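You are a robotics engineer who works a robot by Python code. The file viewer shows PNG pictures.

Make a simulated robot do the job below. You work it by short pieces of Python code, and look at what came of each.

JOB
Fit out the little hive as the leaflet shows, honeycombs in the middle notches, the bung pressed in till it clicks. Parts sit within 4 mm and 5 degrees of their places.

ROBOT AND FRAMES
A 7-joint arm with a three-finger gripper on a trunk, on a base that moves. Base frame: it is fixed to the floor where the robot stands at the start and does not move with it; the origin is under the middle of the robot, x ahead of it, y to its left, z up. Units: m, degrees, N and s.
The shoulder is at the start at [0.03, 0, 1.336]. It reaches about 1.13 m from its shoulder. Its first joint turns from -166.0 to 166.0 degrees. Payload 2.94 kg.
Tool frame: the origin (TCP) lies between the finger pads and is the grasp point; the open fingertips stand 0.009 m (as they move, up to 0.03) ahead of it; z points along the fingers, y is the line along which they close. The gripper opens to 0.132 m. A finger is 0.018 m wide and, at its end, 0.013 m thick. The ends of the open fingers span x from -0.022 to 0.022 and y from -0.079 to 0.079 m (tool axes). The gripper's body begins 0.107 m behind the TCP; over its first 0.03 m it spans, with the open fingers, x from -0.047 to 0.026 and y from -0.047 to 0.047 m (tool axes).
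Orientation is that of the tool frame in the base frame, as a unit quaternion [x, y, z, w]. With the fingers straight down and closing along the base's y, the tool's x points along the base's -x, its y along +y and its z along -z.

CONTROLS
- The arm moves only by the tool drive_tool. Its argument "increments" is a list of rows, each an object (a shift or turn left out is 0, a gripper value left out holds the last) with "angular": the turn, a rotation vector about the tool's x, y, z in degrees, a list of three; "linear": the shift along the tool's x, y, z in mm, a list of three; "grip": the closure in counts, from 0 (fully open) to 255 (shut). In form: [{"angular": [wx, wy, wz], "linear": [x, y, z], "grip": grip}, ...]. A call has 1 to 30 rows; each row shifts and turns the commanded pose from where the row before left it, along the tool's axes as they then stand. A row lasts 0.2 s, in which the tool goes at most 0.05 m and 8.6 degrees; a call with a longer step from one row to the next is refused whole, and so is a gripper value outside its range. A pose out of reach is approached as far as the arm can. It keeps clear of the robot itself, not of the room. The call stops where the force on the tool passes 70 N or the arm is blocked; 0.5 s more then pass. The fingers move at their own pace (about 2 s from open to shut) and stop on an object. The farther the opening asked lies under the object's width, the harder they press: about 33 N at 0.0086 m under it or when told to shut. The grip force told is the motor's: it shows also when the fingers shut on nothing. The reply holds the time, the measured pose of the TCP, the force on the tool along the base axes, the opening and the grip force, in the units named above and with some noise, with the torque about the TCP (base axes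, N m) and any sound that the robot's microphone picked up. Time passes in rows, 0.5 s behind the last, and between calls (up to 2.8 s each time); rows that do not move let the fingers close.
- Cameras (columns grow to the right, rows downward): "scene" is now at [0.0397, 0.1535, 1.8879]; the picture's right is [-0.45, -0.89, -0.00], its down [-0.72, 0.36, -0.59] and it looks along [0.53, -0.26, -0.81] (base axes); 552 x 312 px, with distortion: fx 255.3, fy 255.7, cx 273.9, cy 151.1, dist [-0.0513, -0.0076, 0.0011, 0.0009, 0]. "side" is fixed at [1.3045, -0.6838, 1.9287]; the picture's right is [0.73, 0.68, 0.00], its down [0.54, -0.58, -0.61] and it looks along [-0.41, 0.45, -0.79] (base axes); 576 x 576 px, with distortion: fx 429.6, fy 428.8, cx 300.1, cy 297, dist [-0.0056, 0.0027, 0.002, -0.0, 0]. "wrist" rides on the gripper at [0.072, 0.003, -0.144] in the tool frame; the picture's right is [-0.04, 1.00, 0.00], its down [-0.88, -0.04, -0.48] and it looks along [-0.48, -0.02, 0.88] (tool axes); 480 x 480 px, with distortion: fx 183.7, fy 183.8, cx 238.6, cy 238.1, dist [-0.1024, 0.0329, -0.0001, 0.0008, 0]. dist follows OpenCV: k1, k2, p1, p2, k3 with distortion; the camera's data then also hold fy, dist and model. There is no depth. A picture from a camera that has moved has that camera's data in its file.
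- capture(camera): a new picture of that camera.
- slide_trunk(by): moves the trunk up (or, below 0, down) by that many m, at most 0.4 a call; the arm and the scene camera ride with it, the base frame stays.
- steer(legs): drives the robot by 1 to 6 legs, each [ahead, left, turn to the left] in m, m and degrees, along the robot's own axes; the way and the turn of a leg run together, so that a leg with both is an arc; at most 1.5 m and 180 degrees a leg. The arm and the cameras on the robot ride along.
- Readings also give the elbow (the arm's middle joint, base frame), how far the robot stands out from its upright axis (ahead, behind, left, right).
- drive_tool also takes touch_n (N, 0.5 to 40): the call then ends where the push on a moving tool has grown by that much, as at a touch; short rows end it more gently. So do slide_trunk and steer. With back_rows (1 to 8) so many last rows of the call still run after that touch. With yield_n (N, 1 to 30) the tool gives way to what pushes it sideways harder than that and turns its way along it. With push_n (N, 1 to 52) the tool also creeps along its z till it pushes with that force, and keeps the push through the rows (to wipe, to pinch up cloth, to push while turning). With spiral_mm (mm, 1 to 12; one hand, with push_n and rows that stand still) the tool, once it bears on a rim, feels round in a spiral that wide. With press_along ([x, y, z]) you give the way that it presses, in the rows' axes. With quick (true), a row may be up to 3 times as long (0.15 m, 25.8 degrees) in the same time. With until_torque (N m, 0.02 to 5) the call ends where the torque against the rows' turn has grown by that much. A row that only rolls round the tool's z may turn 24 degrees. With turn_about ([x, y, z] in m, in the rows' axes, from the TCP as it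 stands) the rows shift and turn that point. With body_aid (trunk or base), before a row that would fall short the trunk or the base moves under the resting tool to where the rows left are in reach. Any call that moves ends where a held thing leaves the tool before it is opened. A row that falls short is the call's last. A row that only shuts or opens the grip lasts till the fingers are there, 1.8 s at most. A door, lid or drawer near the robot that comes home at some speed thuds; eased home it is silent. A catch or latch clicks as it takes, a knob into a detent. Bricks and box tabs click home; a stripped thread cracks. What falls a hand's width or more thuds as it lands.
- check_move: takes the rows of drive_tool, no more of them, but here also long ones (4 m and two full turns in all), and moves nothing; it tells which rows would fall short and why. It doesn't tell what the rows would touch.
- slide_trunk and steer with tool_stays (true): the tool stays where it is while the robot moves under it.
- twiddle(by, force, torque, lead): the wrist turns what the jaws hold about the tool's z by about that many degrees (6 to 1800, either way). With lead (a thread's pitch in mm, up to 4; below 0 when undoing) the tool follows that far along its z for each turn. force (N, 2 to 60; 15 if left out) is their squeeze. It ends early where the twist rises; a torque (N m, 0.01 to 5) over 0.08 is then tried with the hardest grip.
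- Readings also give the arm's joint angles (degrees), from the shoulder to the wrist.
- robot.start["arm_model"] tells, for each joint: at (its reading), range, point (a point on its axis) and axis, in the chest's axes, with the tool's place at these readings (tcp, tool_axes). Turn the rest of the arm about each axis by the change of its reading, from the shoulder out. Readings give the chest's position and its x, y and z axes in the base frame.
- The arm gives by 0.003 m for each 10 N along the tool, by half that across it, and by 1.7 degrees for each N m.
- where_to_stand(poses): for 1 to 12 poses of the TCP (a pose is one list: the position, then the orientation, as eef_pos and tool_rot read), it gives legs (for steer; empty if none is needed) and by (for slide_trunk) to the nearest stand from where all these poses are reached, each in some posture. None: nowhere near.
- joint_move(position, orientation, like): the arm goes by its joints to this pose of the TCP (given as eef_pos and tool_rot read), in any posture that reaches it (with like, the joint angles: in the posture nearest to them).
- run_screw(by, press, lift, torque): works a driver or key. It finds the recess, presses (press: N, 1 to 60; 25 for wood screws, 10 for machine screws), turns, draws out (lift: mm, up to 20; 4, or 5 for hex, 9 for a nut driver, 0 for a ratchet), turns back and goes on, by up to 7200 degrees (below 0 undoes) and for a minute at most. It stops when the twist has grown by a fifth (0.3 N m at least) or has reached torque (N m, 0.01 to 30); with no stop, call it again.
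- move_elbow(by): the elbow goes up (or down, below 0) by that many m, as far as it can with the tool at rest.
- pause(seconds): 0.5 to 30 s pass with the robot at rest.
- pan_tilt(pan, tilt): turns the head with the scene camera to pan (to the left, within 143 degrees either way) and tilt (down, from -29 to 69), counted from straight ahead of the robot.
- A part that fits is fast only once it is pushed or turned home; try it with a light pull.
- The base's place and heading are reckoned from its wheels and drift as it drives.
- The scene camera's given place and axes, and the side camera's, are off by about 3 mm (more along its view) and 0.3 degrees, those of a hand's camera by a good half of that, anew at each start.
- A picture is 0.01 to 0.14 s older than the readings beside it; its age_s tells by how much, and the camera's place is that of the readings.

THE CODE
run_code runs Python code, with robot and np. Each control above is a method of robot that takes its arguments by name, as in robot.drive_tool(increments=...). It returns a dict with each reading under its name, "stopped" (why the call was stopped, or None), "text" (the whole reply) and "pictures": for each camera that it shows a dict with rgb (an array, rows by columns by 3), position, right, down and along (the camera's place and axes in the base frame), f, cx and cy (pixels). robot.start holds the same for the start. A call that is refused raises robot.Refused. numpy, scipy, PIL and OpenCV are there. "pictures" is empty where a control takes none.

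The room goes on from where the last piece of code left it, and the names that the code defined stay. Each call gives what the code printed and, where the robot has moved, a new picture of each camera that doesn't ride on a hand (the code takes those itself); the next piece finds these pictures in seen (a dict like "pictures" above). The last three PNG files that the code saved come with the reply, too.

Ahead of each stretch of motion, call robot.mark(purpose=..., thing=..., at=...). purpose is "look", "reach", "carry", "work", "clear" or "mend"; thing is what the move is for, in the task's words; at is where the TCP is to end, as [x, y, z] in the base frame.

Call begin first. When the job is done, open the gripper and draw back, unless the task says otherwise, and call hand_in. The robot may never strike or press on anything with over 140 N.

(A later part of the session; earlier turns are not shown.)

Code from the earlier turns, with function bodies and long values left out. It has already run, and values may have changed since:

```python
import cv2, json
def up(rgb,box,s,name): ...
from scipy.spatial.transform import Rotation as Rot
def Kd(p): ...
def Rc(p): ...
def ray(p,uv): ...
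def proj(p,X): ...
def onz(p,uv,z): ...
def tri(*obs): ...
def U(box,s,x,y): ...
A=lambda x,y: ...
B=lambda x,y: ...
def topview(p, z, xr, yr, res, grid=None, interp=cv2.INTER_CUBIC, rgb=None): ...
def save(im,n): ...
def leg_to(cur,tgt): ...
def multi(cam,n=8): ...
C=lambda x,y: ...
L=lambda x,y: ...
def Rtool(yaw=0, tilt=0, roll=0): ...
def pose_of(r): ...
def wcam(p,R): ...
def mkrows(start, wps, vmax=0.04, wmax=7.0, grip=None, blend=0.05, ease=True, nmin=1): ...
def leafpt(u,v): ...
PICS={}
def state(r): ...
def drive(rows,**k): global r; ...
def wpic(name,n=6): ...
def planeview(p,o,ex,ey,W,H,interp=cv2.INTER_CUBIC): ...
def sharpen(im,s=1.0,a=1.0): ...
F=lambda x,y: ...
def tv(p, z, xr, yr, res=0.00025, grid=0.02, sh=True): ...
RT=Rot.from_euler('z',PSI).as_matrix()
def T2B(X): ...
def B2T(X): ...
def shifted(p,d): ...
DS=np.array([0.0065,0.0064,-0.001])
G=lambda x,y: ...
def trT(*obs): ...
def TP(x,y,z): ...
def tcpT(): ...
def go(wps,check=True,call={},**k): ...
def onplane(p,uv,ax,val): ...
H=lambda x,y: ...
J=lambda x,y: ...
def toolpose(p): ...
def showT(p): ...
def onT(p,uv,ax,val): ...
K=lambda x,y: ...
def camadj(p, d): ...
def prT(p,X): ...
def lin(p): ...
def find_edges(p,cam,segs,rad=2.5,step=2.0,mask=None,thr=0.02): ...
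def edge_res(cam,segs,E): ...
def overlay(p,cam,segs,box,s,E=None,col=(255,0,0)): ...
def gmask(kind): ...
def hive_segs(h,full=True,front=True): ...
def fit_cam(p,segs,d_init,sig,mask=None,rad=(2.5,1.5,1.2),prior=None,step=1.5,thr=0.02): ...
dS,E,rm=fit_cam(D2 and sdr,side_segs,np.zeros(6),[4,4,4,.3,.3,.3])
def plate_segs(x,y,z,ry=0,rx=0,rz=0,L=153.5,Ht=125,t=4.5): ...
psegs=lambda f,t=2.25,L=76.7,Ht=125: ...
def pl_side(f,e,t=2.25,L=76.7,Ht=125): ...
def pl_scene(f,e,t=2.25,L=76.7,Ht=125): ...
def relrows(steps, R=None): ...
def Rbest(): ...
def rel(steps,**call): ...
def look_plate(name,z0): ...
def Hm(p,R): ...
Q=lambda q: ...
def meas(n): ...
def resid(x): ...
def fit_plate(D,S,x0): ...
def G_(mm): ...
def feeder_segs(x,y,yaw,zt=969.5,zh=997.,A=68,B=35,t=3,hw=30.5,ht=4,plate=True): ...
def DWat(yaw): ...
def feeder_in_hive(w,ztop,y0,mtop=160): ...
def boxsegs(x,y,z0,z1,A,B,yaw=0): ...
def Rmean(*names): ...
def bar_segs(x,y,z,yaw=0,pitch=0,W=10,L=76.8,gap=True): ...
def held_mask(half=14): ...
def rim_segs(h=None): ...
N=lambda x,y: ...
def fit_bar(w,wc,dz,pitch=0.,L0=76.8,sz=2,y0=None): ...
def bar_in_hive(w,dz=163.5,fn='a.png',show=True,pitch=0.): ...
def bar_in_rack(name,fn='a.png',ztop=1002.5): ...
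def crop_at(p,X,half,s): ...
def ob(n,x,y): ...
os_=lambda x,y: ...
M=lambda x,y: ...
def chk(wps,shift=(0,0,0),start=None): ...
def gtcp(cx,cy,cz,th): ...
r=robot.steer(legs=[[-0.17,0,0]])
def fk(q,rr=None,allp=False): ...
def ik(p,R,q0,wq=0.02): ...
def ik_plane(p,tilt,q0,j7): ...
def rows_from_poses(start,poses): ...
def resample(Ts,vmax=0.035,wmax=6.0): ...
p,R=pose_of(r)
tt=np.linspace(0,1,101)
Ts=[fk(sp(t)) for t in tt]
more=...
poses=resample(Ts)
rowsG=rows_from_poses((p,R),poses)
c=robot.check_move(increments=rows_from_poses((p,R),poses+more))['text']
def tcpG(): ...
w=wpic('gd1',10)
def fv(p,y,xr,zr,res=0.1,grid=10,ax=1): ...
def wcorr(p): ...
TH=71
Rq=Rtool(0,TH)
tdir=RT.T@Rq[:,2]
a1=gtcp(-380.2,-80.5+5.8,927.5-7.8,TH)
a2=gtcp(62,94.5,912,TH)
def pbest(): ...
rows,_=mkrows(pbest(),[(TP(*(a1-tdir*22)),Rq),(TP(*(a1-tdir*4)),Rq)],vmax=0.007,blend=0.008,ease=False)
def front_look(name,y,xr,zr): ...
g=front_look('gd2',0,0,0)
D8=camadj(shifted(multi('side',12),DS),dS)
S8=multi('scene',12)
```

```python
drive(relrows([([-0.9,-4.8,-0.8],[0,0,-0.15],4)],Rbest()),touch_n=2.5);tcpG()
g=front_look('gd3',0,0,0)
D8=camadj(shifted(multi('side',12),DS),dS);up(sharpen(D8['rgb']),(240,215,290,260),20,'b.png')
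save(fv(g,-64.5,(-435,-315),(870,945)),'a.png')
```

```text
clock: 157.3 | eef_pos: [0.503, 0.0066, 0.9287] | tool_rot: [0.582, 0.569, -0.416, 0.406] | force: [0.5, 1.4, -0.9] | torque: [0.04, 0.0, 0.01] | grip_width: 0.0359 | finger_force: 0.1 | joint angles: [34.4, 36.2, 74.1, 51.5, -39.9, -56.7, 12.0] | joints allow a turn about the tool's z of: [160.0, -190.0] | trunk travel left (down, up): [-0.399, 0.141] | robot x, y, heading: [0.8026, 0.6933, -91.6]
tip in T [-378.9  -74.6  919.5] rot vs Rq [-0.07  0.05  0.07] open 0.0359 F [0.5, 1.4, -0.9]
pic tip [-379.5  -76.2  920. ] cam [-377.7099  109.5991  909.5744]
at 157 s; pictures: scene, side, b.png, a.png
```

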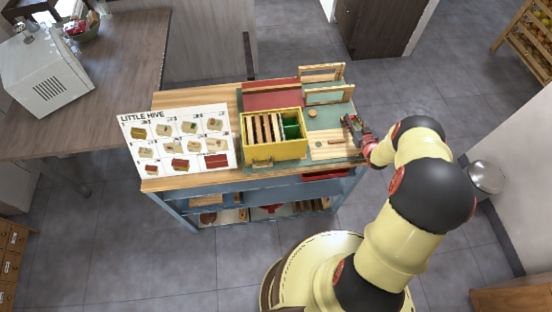

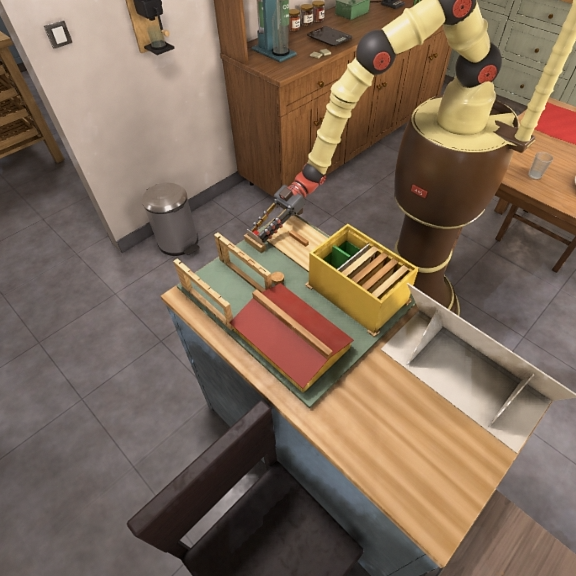

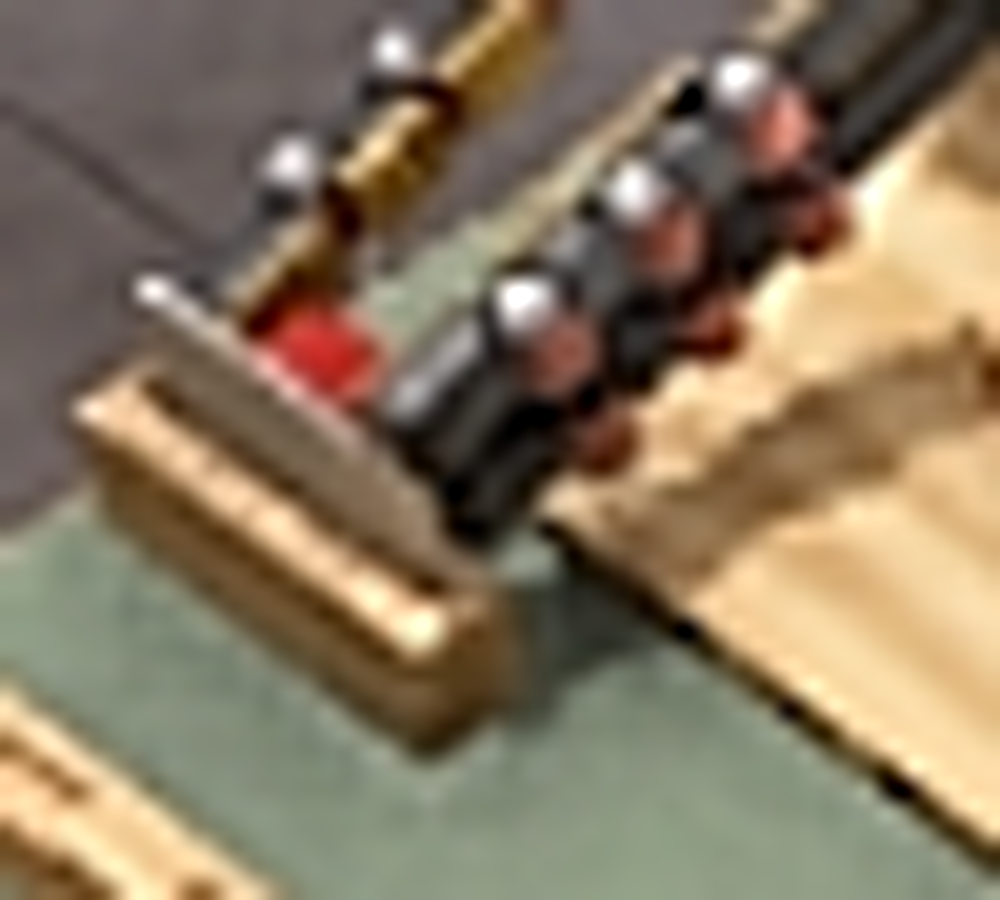

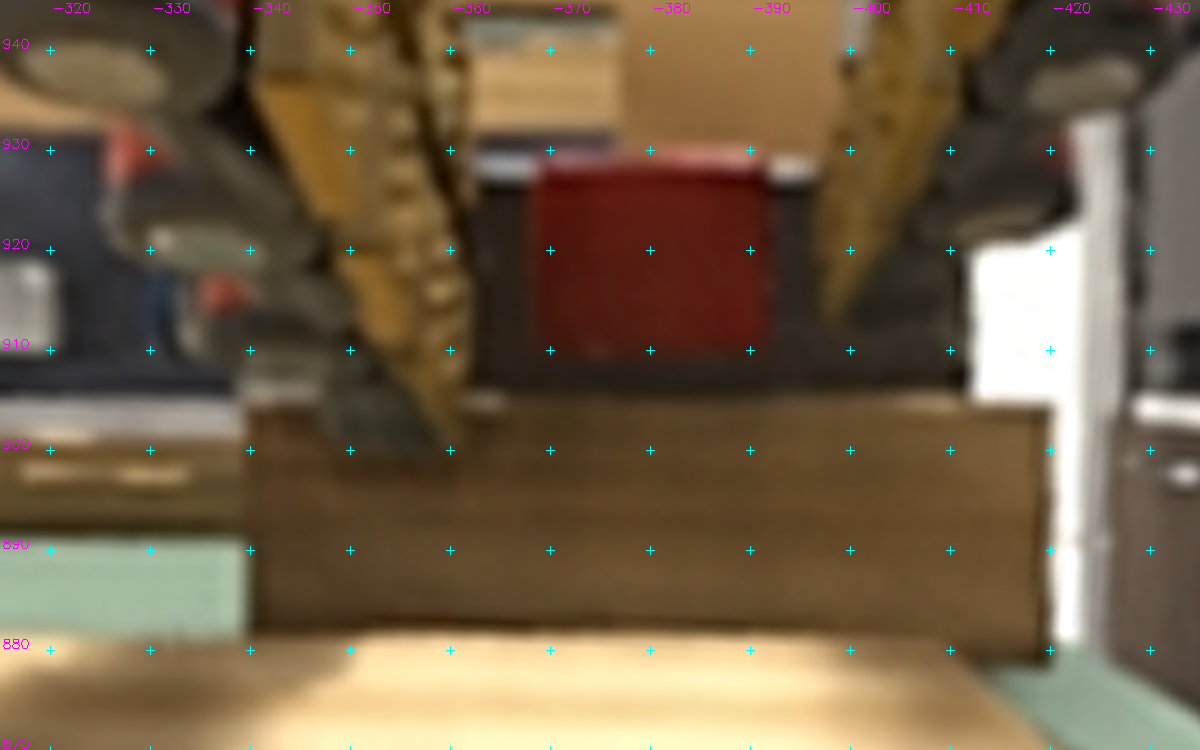

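```python
drive([{'grip':G_(14)}]);tcpG()
g=front_look('gd4',0,0,0)
save(fv(g,-64.5,(-435,-315),(870,945)),'a.png')
D8=camadj(shifted(multi('side',12),DS),dS);up(sharpen(D8['rgb']),(240,215,290,260),20,'b.png')
```

```text
clock: 158.5 | eef_pos: [0.5032, 0.0064, 0.9286] | tool_rot: [0.585, 0.567, -0.416, 0.404] | force: [-0.5, 0.6, -0.3] | mean force: [0.13, 0.36, 0.15] | torque: [0.01, 0.02, -0.01] | grip_width: 0.0238 | finger_force: 29.3 | joint angles: [34.2, 36.1, 74.2, 51.6, -39.0, -56.6, 11.8] | joints allow a turn about the tool's z of: [160.0, -190.0] | trunk travel left (down, up): [-0.399, 0.141] | robot x, y, heading: [0.8026, 0.6933, -91.6]
tip in T [-378.9  -74.8  919.3] rot vs Rq [ 0.11 -0.05 -0.35] open 0.0238 F [-0.5, 0.6, -0.3]
pic tip [-378.9  -76.   918.7] cam [-375.8178  109.7539  908.2755]
at 159 s; pictures: scene, side, a.png, b.png
```

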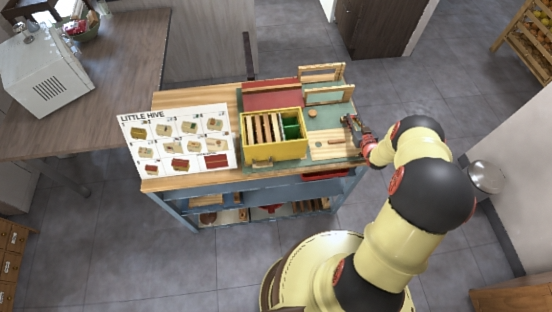

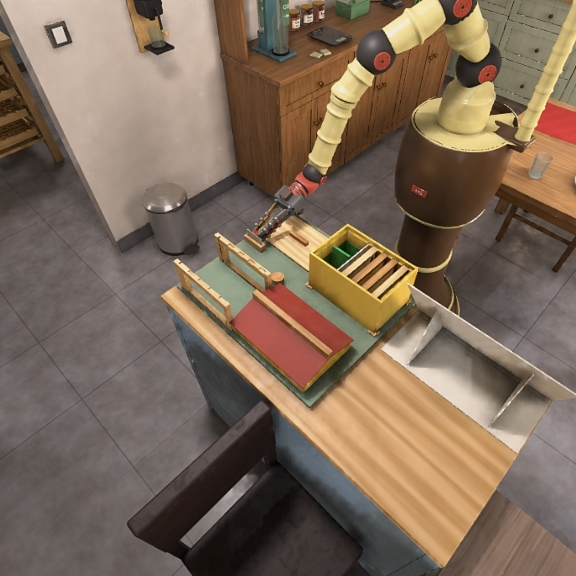

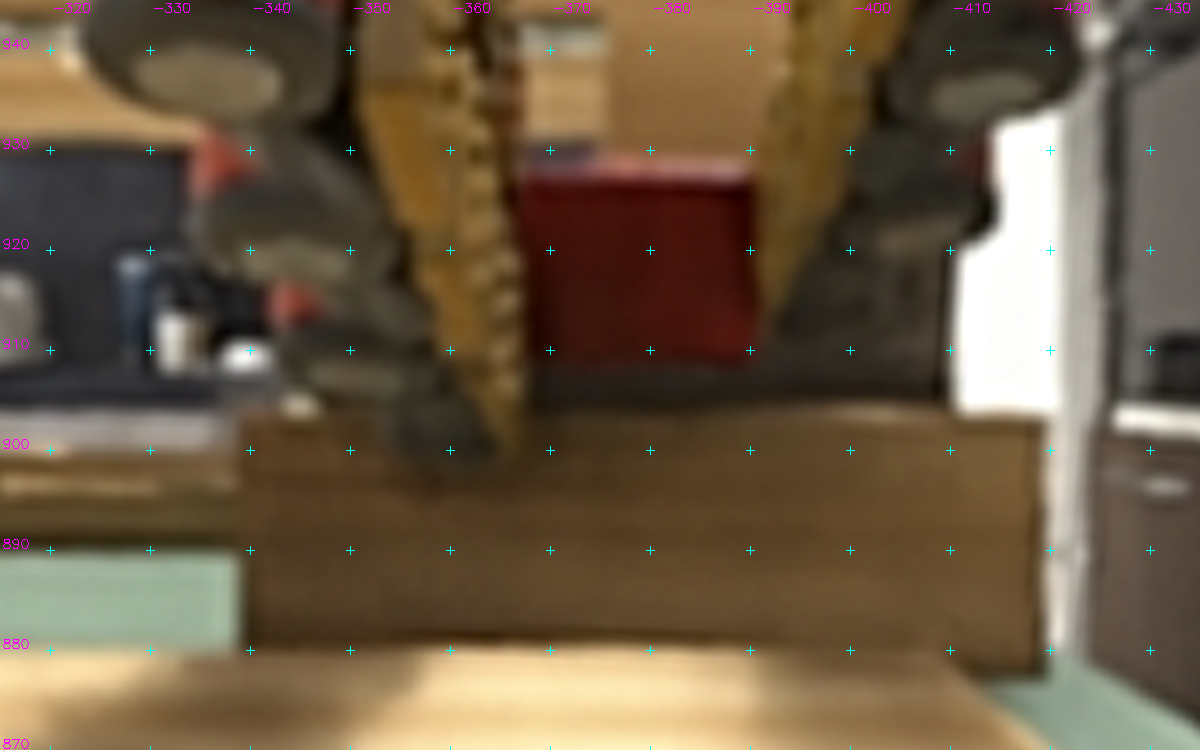

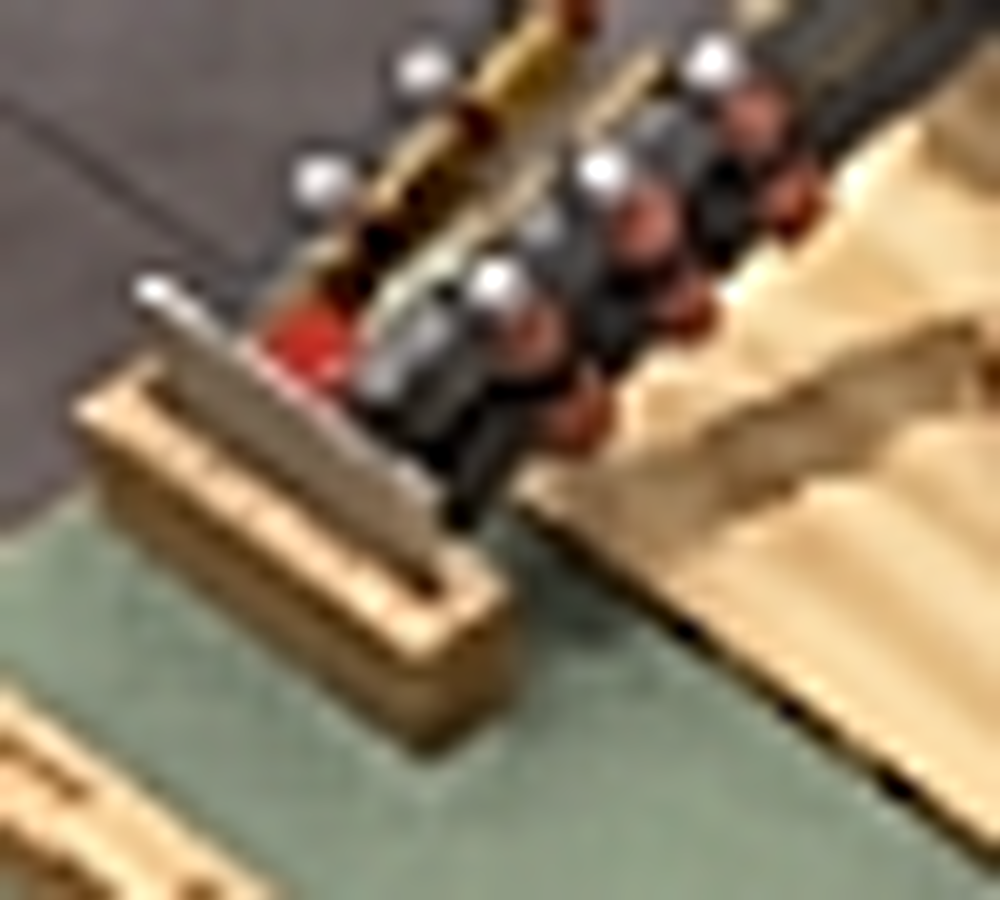

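```python
robot.mark(purpose='carry',thing='entrance guard into its guides',at=[float(v) for v in TP(*a2)])
drive(relrows([([0,0,3],None,1),([0,0,30],None,5)],Rbest()),touch_n=6);tcpG()
g=front_look('gd5',0,0,0)
tp=toolpose(PICS['gd5']);tip=B2T(tp[0]+tp[1][:,2]*0.0285)*1000
save(fv(g,tip[1]-5.0,(-435,-315),(905,980)),'a.png')
D8=camadj(shifted(multi('side',12),DS),dS);up(sharpen(D8['rgb']),(235,205,285,255),20,'b.png')
```

```text
clock: 160.4 | eef_pos: [0.5029, 0.0064, 0.9622] | tool_rot: [0.585, 0.569, -0.414, 0.404] | force: [0.5, 0.3, -0.4] | torque: [0.04, 0.02, -0.02] | grip_width: 0.0238 | finger_force: 29.2 | joint angles: [34.3, 30.5, 74.6, 55.6, -39.7, -55.6, 12.8] | joints allow a turn about the tool's z of: [160.0, -190.0] | trunk travel left (down, up): [-0.399, 0.141] | robot x, y, heading: [0.8026, 0.6933, -91.6]
tip in T [-379.1  -74.8  952.8] rot vs Rq [ 0.34 -0.09 -0.13] open 0.0238 F [0.5, 0.3, -0.4]
pic tip [-379.   -75.5  953.5] cam [-376.2294  110.2421  943.0744]
at 160 s; pictures: scene, side, a.png, b.png
```

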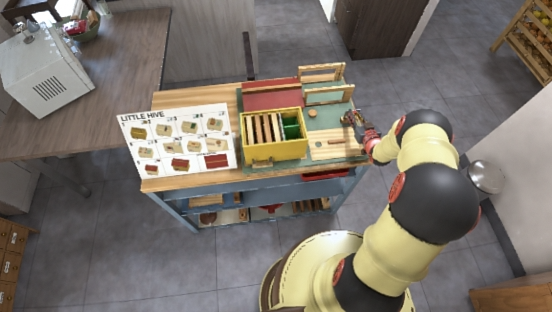

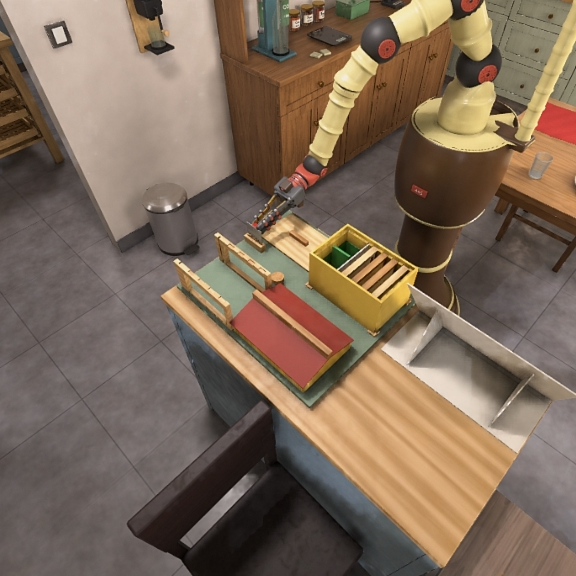

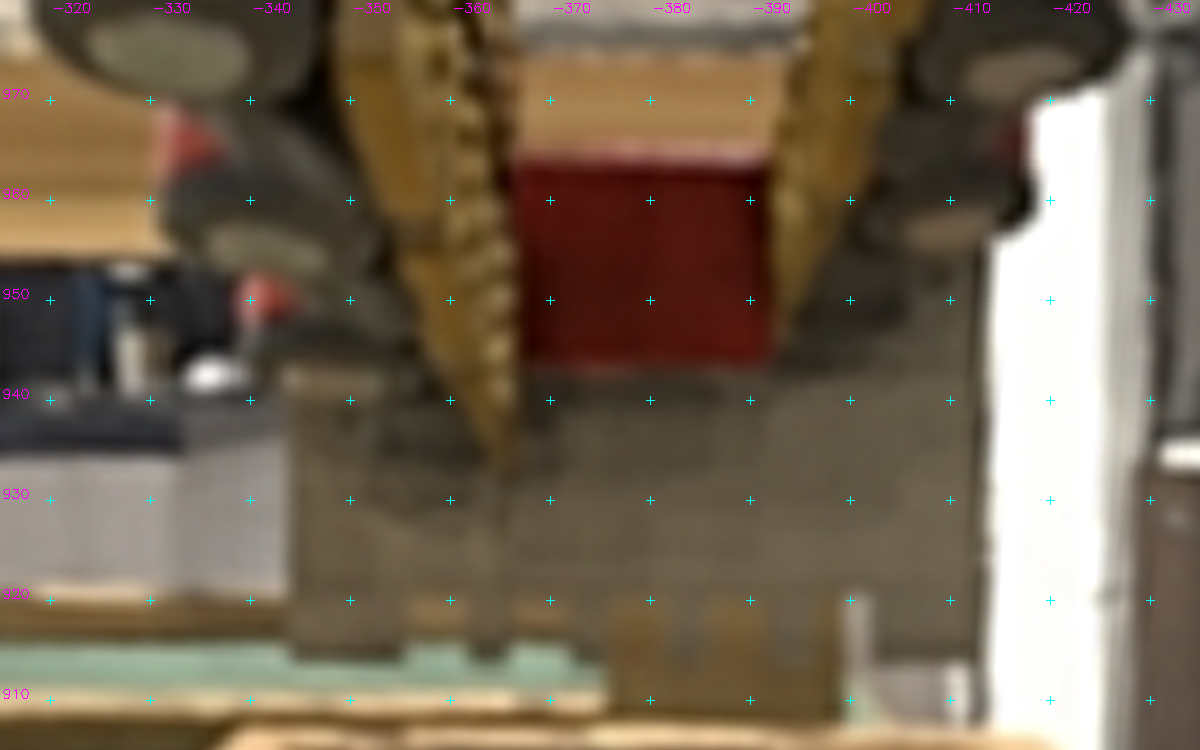

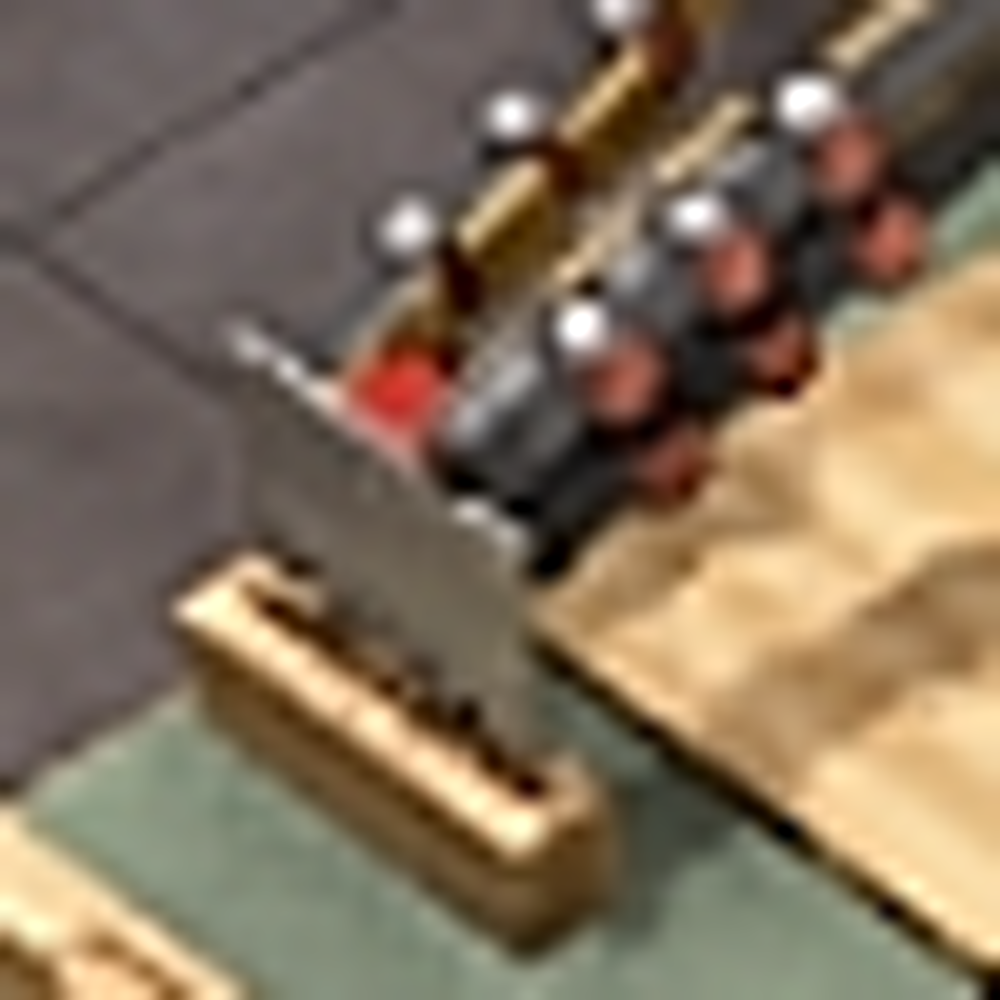

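```python
Rg=Rot.from_matrix([toolpose(PICS[n])[1] for n in('gd3','gd4','gd5')]+[PICS[n]['tcp'][1] for n in('gd3','gd4','gd5')]).mean().as_matrix()
print(RT.T@np.degrees(Rot.from_matrix(Rg@Rq.T).as_rotvec()))
def tipP(x,y,z,R): return TP(x,y,z)-R[:,2]*0.0285
robot.mark(purpose='carry',thing='entrance guard into its guides',at=[float(v) for v in tipP(61.8,95,927,Rg)])
p,R=pbest()
rows,poses=mkrows((p,R),[(tipP(-375,-55,972,Rg),Rg),(tipP(-230,132,978,Rg),Rg),(tipP(45,132,975,Rg),Rg),(tipP(61.8,107,968,Rg),Rg)],vmax=0.033,blend=[0.02,0.1,0.03])
print(len(rows),[tuple(np.round(B2T(p_+R_[:,2]*0.0285)*1000)) for p_,R_ in poses[6:14]])
c=robot.check_move(increments=rows)['text'];print(c);assert 'every row' in c
drive(rows);tcpG()
g=front_look('gd6',0,0,0)
up(sharpen(g['rgb']),(120,90,360,270),5,'a.png')
save(fv(g,92.8,(-10,140),(865,990),0.12),'b.png')
```

```text
[ 0.1151 -0.0408 -0.1272]
20 [(np.float64(-275.0), np.float64(72.0), np.float64(976.0)), (np.float64(-253.0), np.float64(92.0), np.float64(977.0)), (np.float64(-229.0), np.float64(108.0), np.float64(977.0)), (np.float64(-203.0), np.float64(120.0), np.float64(977.0)), (np.float64(-176.0), np.float64(127.0), np.float64(977.0)), (np.float64(-146.0), np.float64(131.0), np.float64(977.0)), (np.float64(-115.0), np.float64(132.0), np.float64(977.0)), (np.float64(-83.0), np.float64(132.0), np.float64(976.0))]
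every row is in reach
clock: 165.5 | eef_pos: [0.9472, 0.1775, 0.9722] | tool_rot: [0.582, 0.568, -0.418, 0.405] | force: [0.1, -0.1, 0.9] | torque: [-0.05, -0.05, 0.02] | grip_width: 0.0238 | finger_force: 29.2 | joint angles: [-34.6, 8.7, 91.5, 81.4, 34.5, -72.6, 0.8] | joints allow a turn about the tool's z of: [170.0, -180.0] | trunk travel left (down, up): [-0.399, 0.141] | robot x, y, heading: [0.8026, 0.6933, -91.6]
tip in T [ 60.8 107.1 963. ] rot vs Rq [-0.18  0.2  -0.14] open 0.0238 F [0.1, -0.1, 0.9]
pic tip [ 60.9 107.3 964.4] cam [ 63.3412 293.0376 953.2833]
at 166 s; pictures: scene, side, a.png, b.png
```

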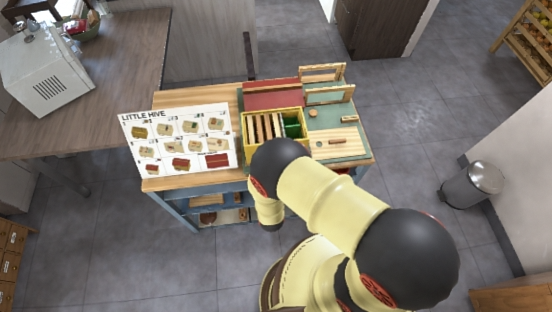

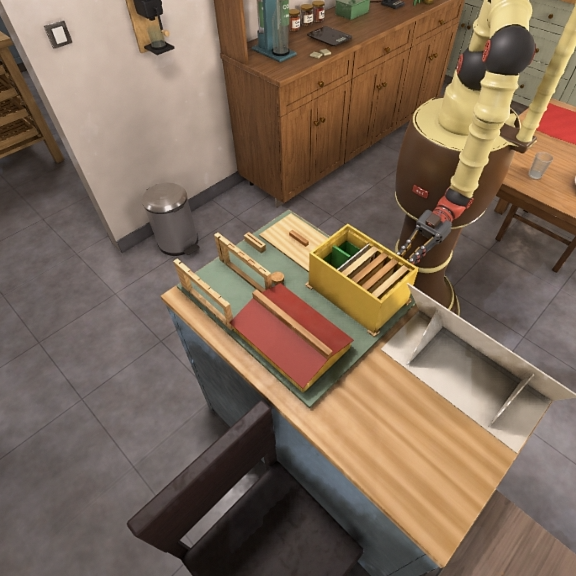

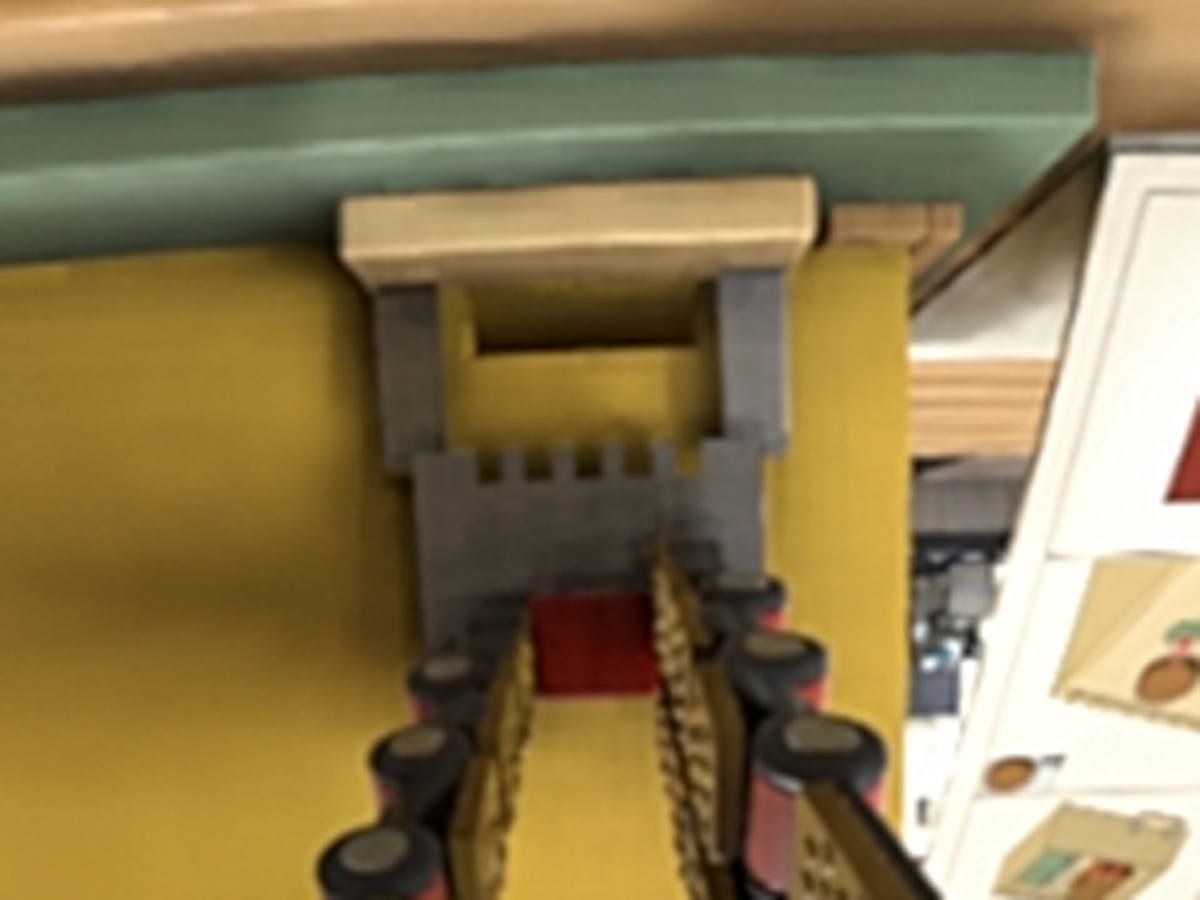

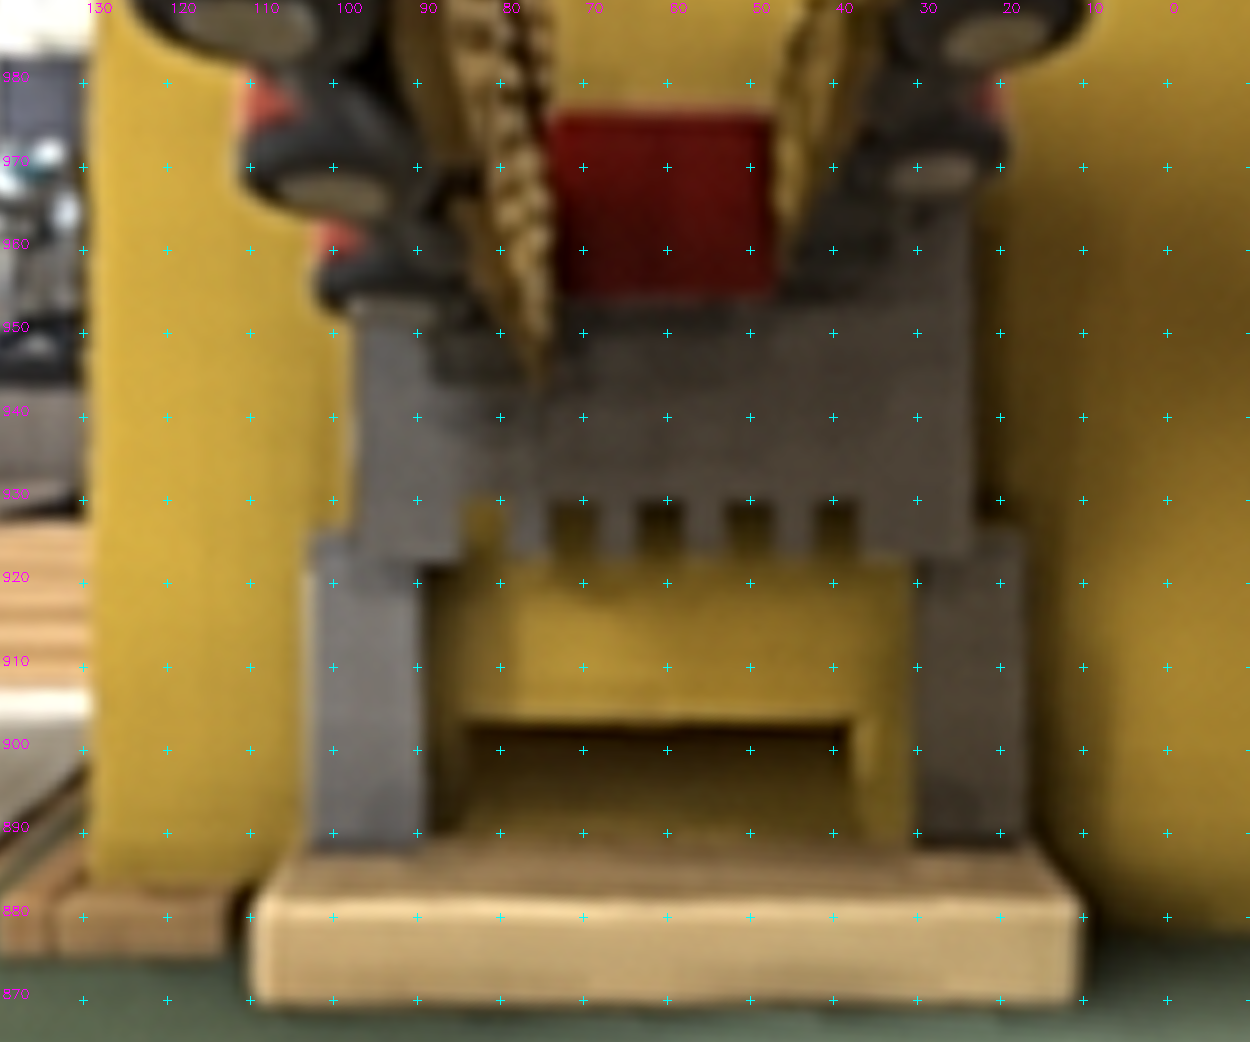

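```python
drive(relrows([([-0.4,-2,4],[0.2,-0.1,0],1),([0,-4,2],None,1),([0,-3,0],None,1),([0,-10,0],None,10)],Rbest()),touch_n=2.5);tcpG()
g=front_look('gd7',0,0,0)
save(fv(g,89.,(-10,140),(865,990),0.12),'b.png')
```

```text
clock: 167.6 | eef_pos: [0.9476, 0.166, 0.981] | tool_rot: [0.582, 0.568, -0.418, 0.405] | force: [-0.3, 0.2, 0.5] | torque: [0.0, -0.01, 0.01] | grip_width: 0.0238 | finger_force: 29.6 | joint angles: [-33.4, 8.1, 90.4, 81.6, 33.6, -71.4, 0.0] | joints allow a turn about the tool's z of: [170.0, -180.0] | trunk travel left (down, up): [-0.399, 0.141] | robot x, y, heading: [0.8026, 0.6933, -91.6] | stopped in row 8: the force on the tool changed by as much as was asked; the commanded pose now lies on the row's line, as far along as the tool got
tip in T [ 61.5  95.6 971.8] rot vs Rq [-0.18  0.2  -0.14] open 0.0238 F [-0.3, 0.2, 0.5]
pic tip [ 61.6  94.9 971.6] cam [ 63.9429 280.6477 960.4808]
at 168 s; pictures: scene, side, b.png
```

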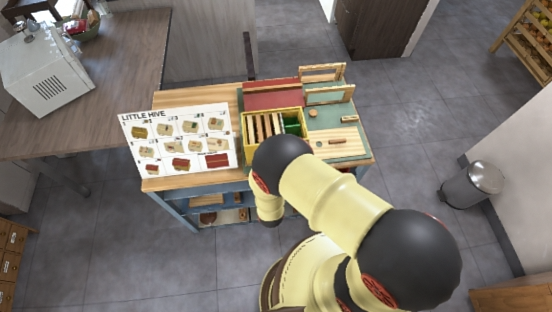

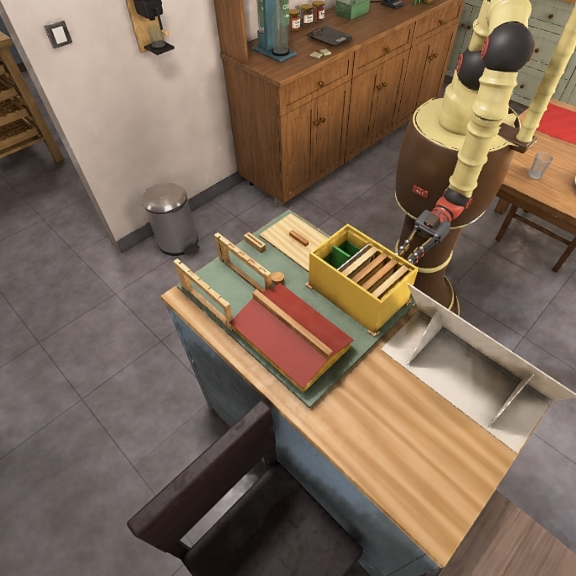

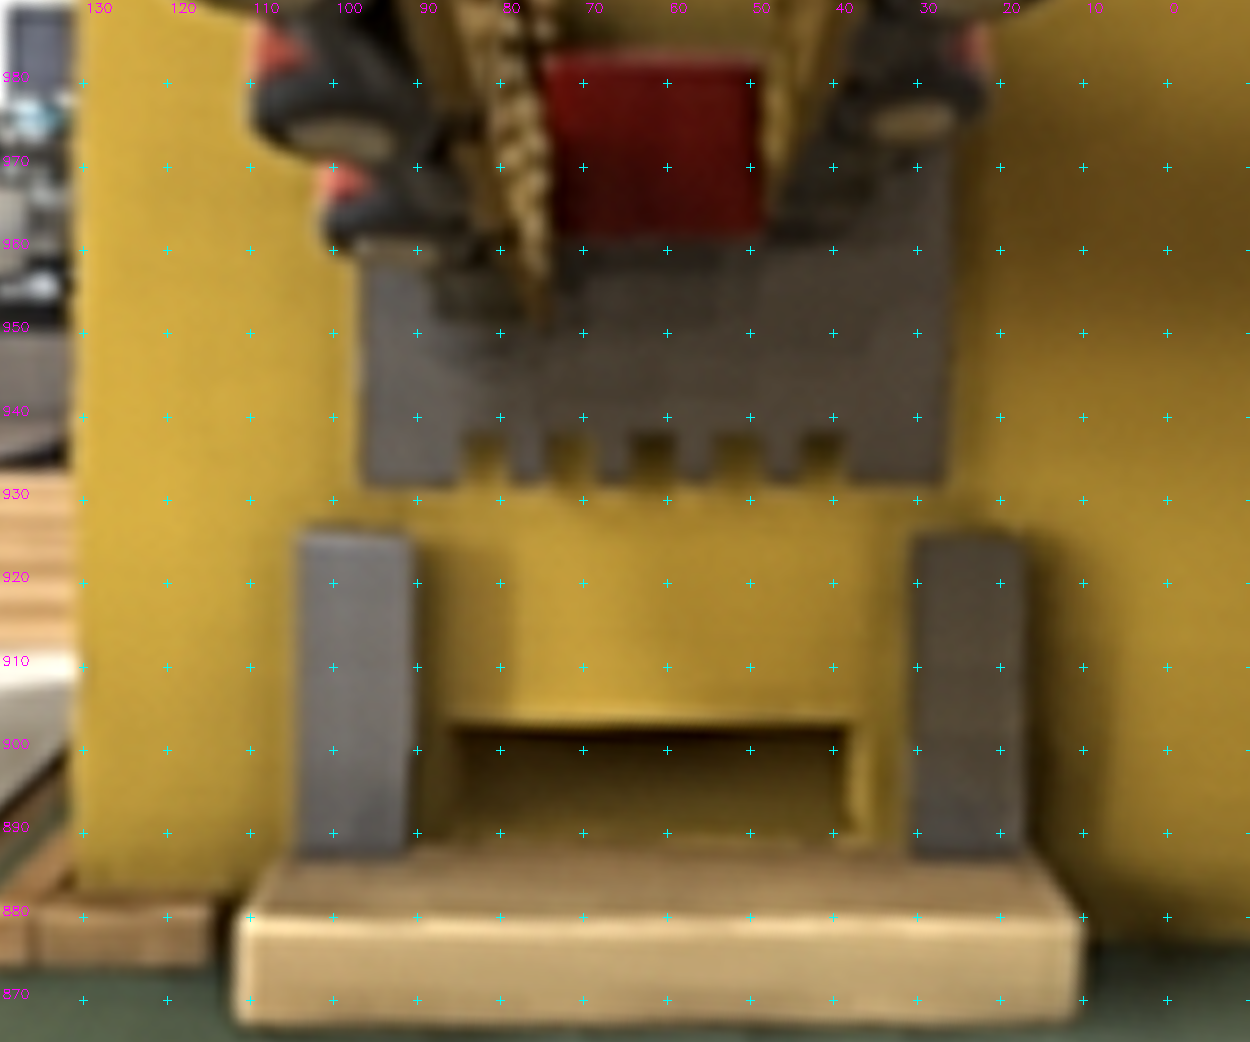

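```python
import inspect
g=front_look('gd_wall',0,0,0)
im=fv(g,88,(-10,140),(865,990),0.15)
save(im,'a.png')
save(cv2.resize(sharpen(g['rgb']),None,fx=2,fy=2,interpolation=cv2.INTER_CUBIC),'b.png')
```

```text
pic tip [ 61.6  94.9 971.6] cam [ 63.9429 280.6477 960.4808]
at 168 s; pictures: a.png, b.png
```

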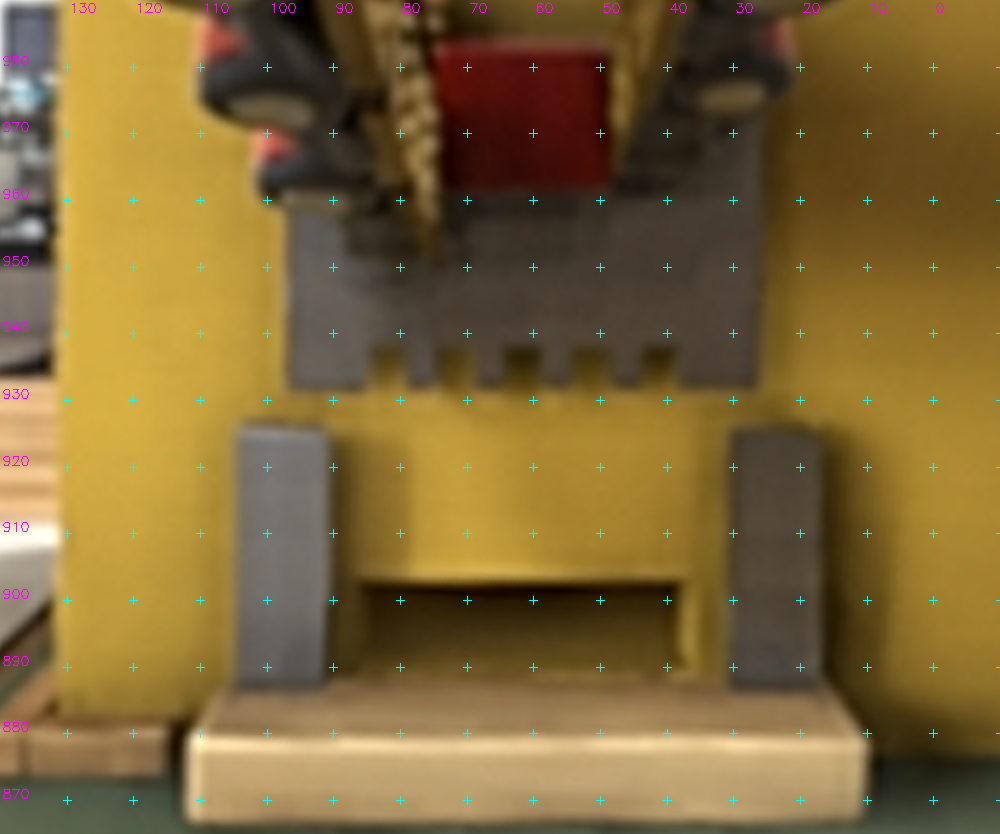

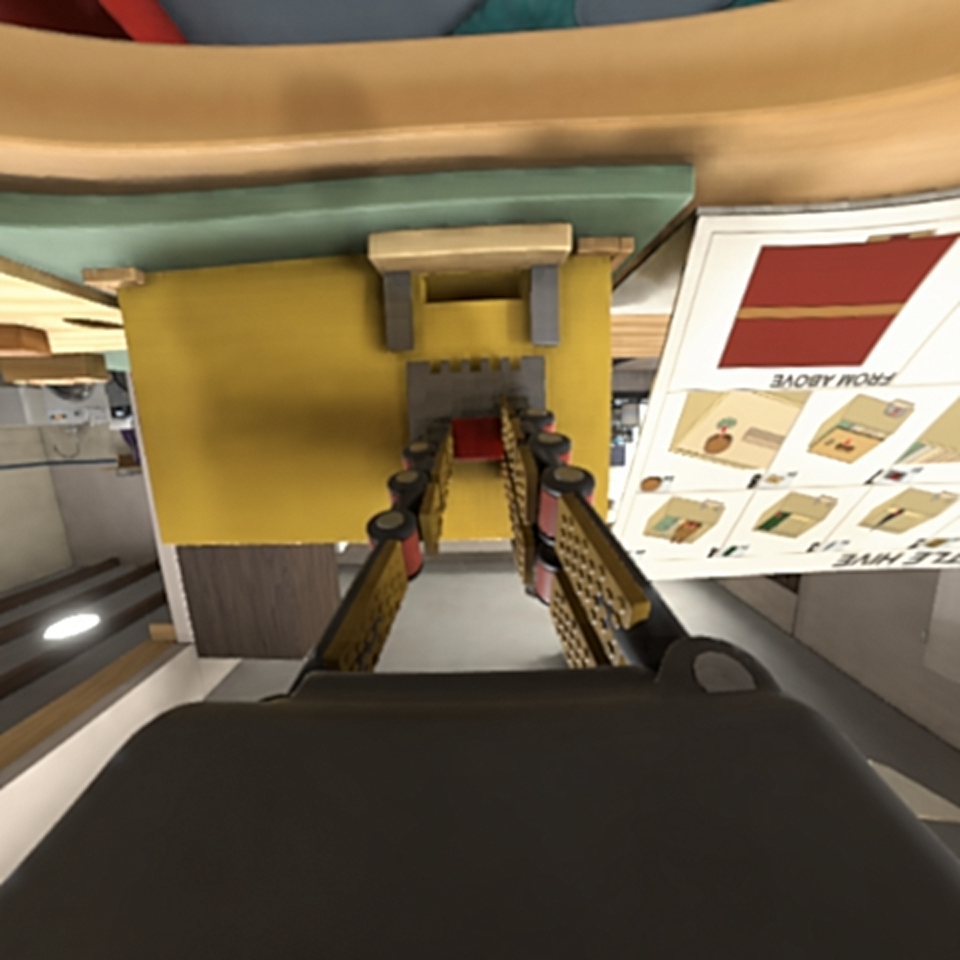

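```python
Rn=Rbest()
robot.mark(purpose='carry',thing='entrance guard',at=[float(v) for v in TP(60.7,95.3,927.5)-Rn[:,2]*0.0285])
rel([((-0.9,0,-3),None,2),((0,0,-10),None,6),((0,0,-27),None,7),((0,0,-7),None,6)],touch_n=3.5)
tcpG();print(r['text'][-400:])
```

```text
clock: 171.9 | eef_pos: [0.946, 0.1671, 0.9385] | tool_rot: [0.582, 0.568, -0.418, 0.405] | force: [-0.2, -0.5, -0.3] | torque: [0.0, -0.02, -0.02] | grip_width: 0.0238 | finger_force: 29.1 | joint angles: [-33.3, 18.7, 88.3, 77.0, 32.8, -74.8, 2.3] | joints allow a turn about the tool's z of: [170.0, -180.0] | trunk travel left (down, up): [-0.399, 0.141] | robot x, y, heading: [0.8026, 0.6933, -91.6] | stopped in row 19: the force on the tool changed by as much as was asked; the commanded pose now lies on the row's line, as far along as the tool got
TCP in T [ 60.  123.6 938.5] rot [-71.15   1.99   0.  ] open 0.0238 F [-0.2, -0.5, -0.3]
tip in T [ 59.9  96.6 929.3] rot vs Rq [-0.18  0.2  -0.14] open 0.0238 F [-0.2, -0.5, -0.3]
]
robot x, y, heading: [0.8026, 0.6933, -91.6]
stands out: [0.561, 0.298, 0.278, 0.27]
chest position: [0.8036, 0.6912, 1.3341]
chest axes: [[-0.0225, -0.9997, -0.0035], [0.9997, -0.0225, -0.0025], [0.0025, -0.0036, 1.0]]
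head pan, tilt: [-8.1, 59.9]
stopped in row 19: the force on the tool changed by as much as was asked; the commanded pose now lies on the row's line, as far along as the tool got
at 172 s; pictures: scene, side
```

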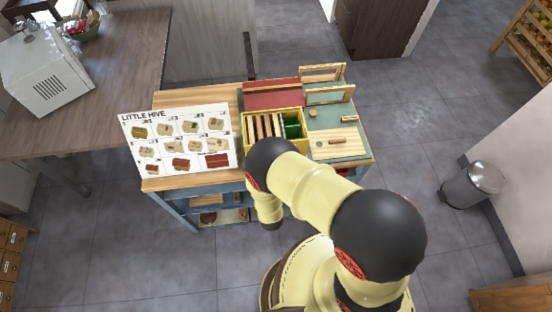

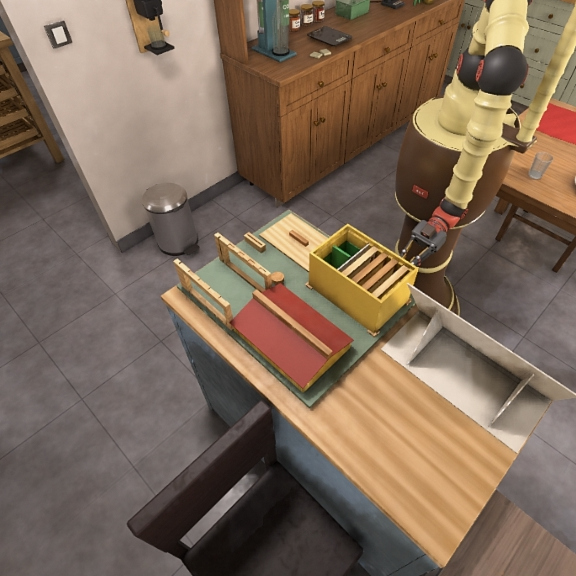

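```python
g=front_look('gd_down',0,0,0)
im=fv(g,88,(-10,140),(865,990),0.15)
save(im,'a.png')
save(cv2.resize(sharpen(g['rgb']),None,fx=2,fy=2,interpolation=cv2.INTER_CUBIC),'b.png')
```

```text
pic tip [ 59.8  96.2 929.2] cam [ 62.5107 281.916  917.9824]
at 172 s; pictures: a.png, b.png
```

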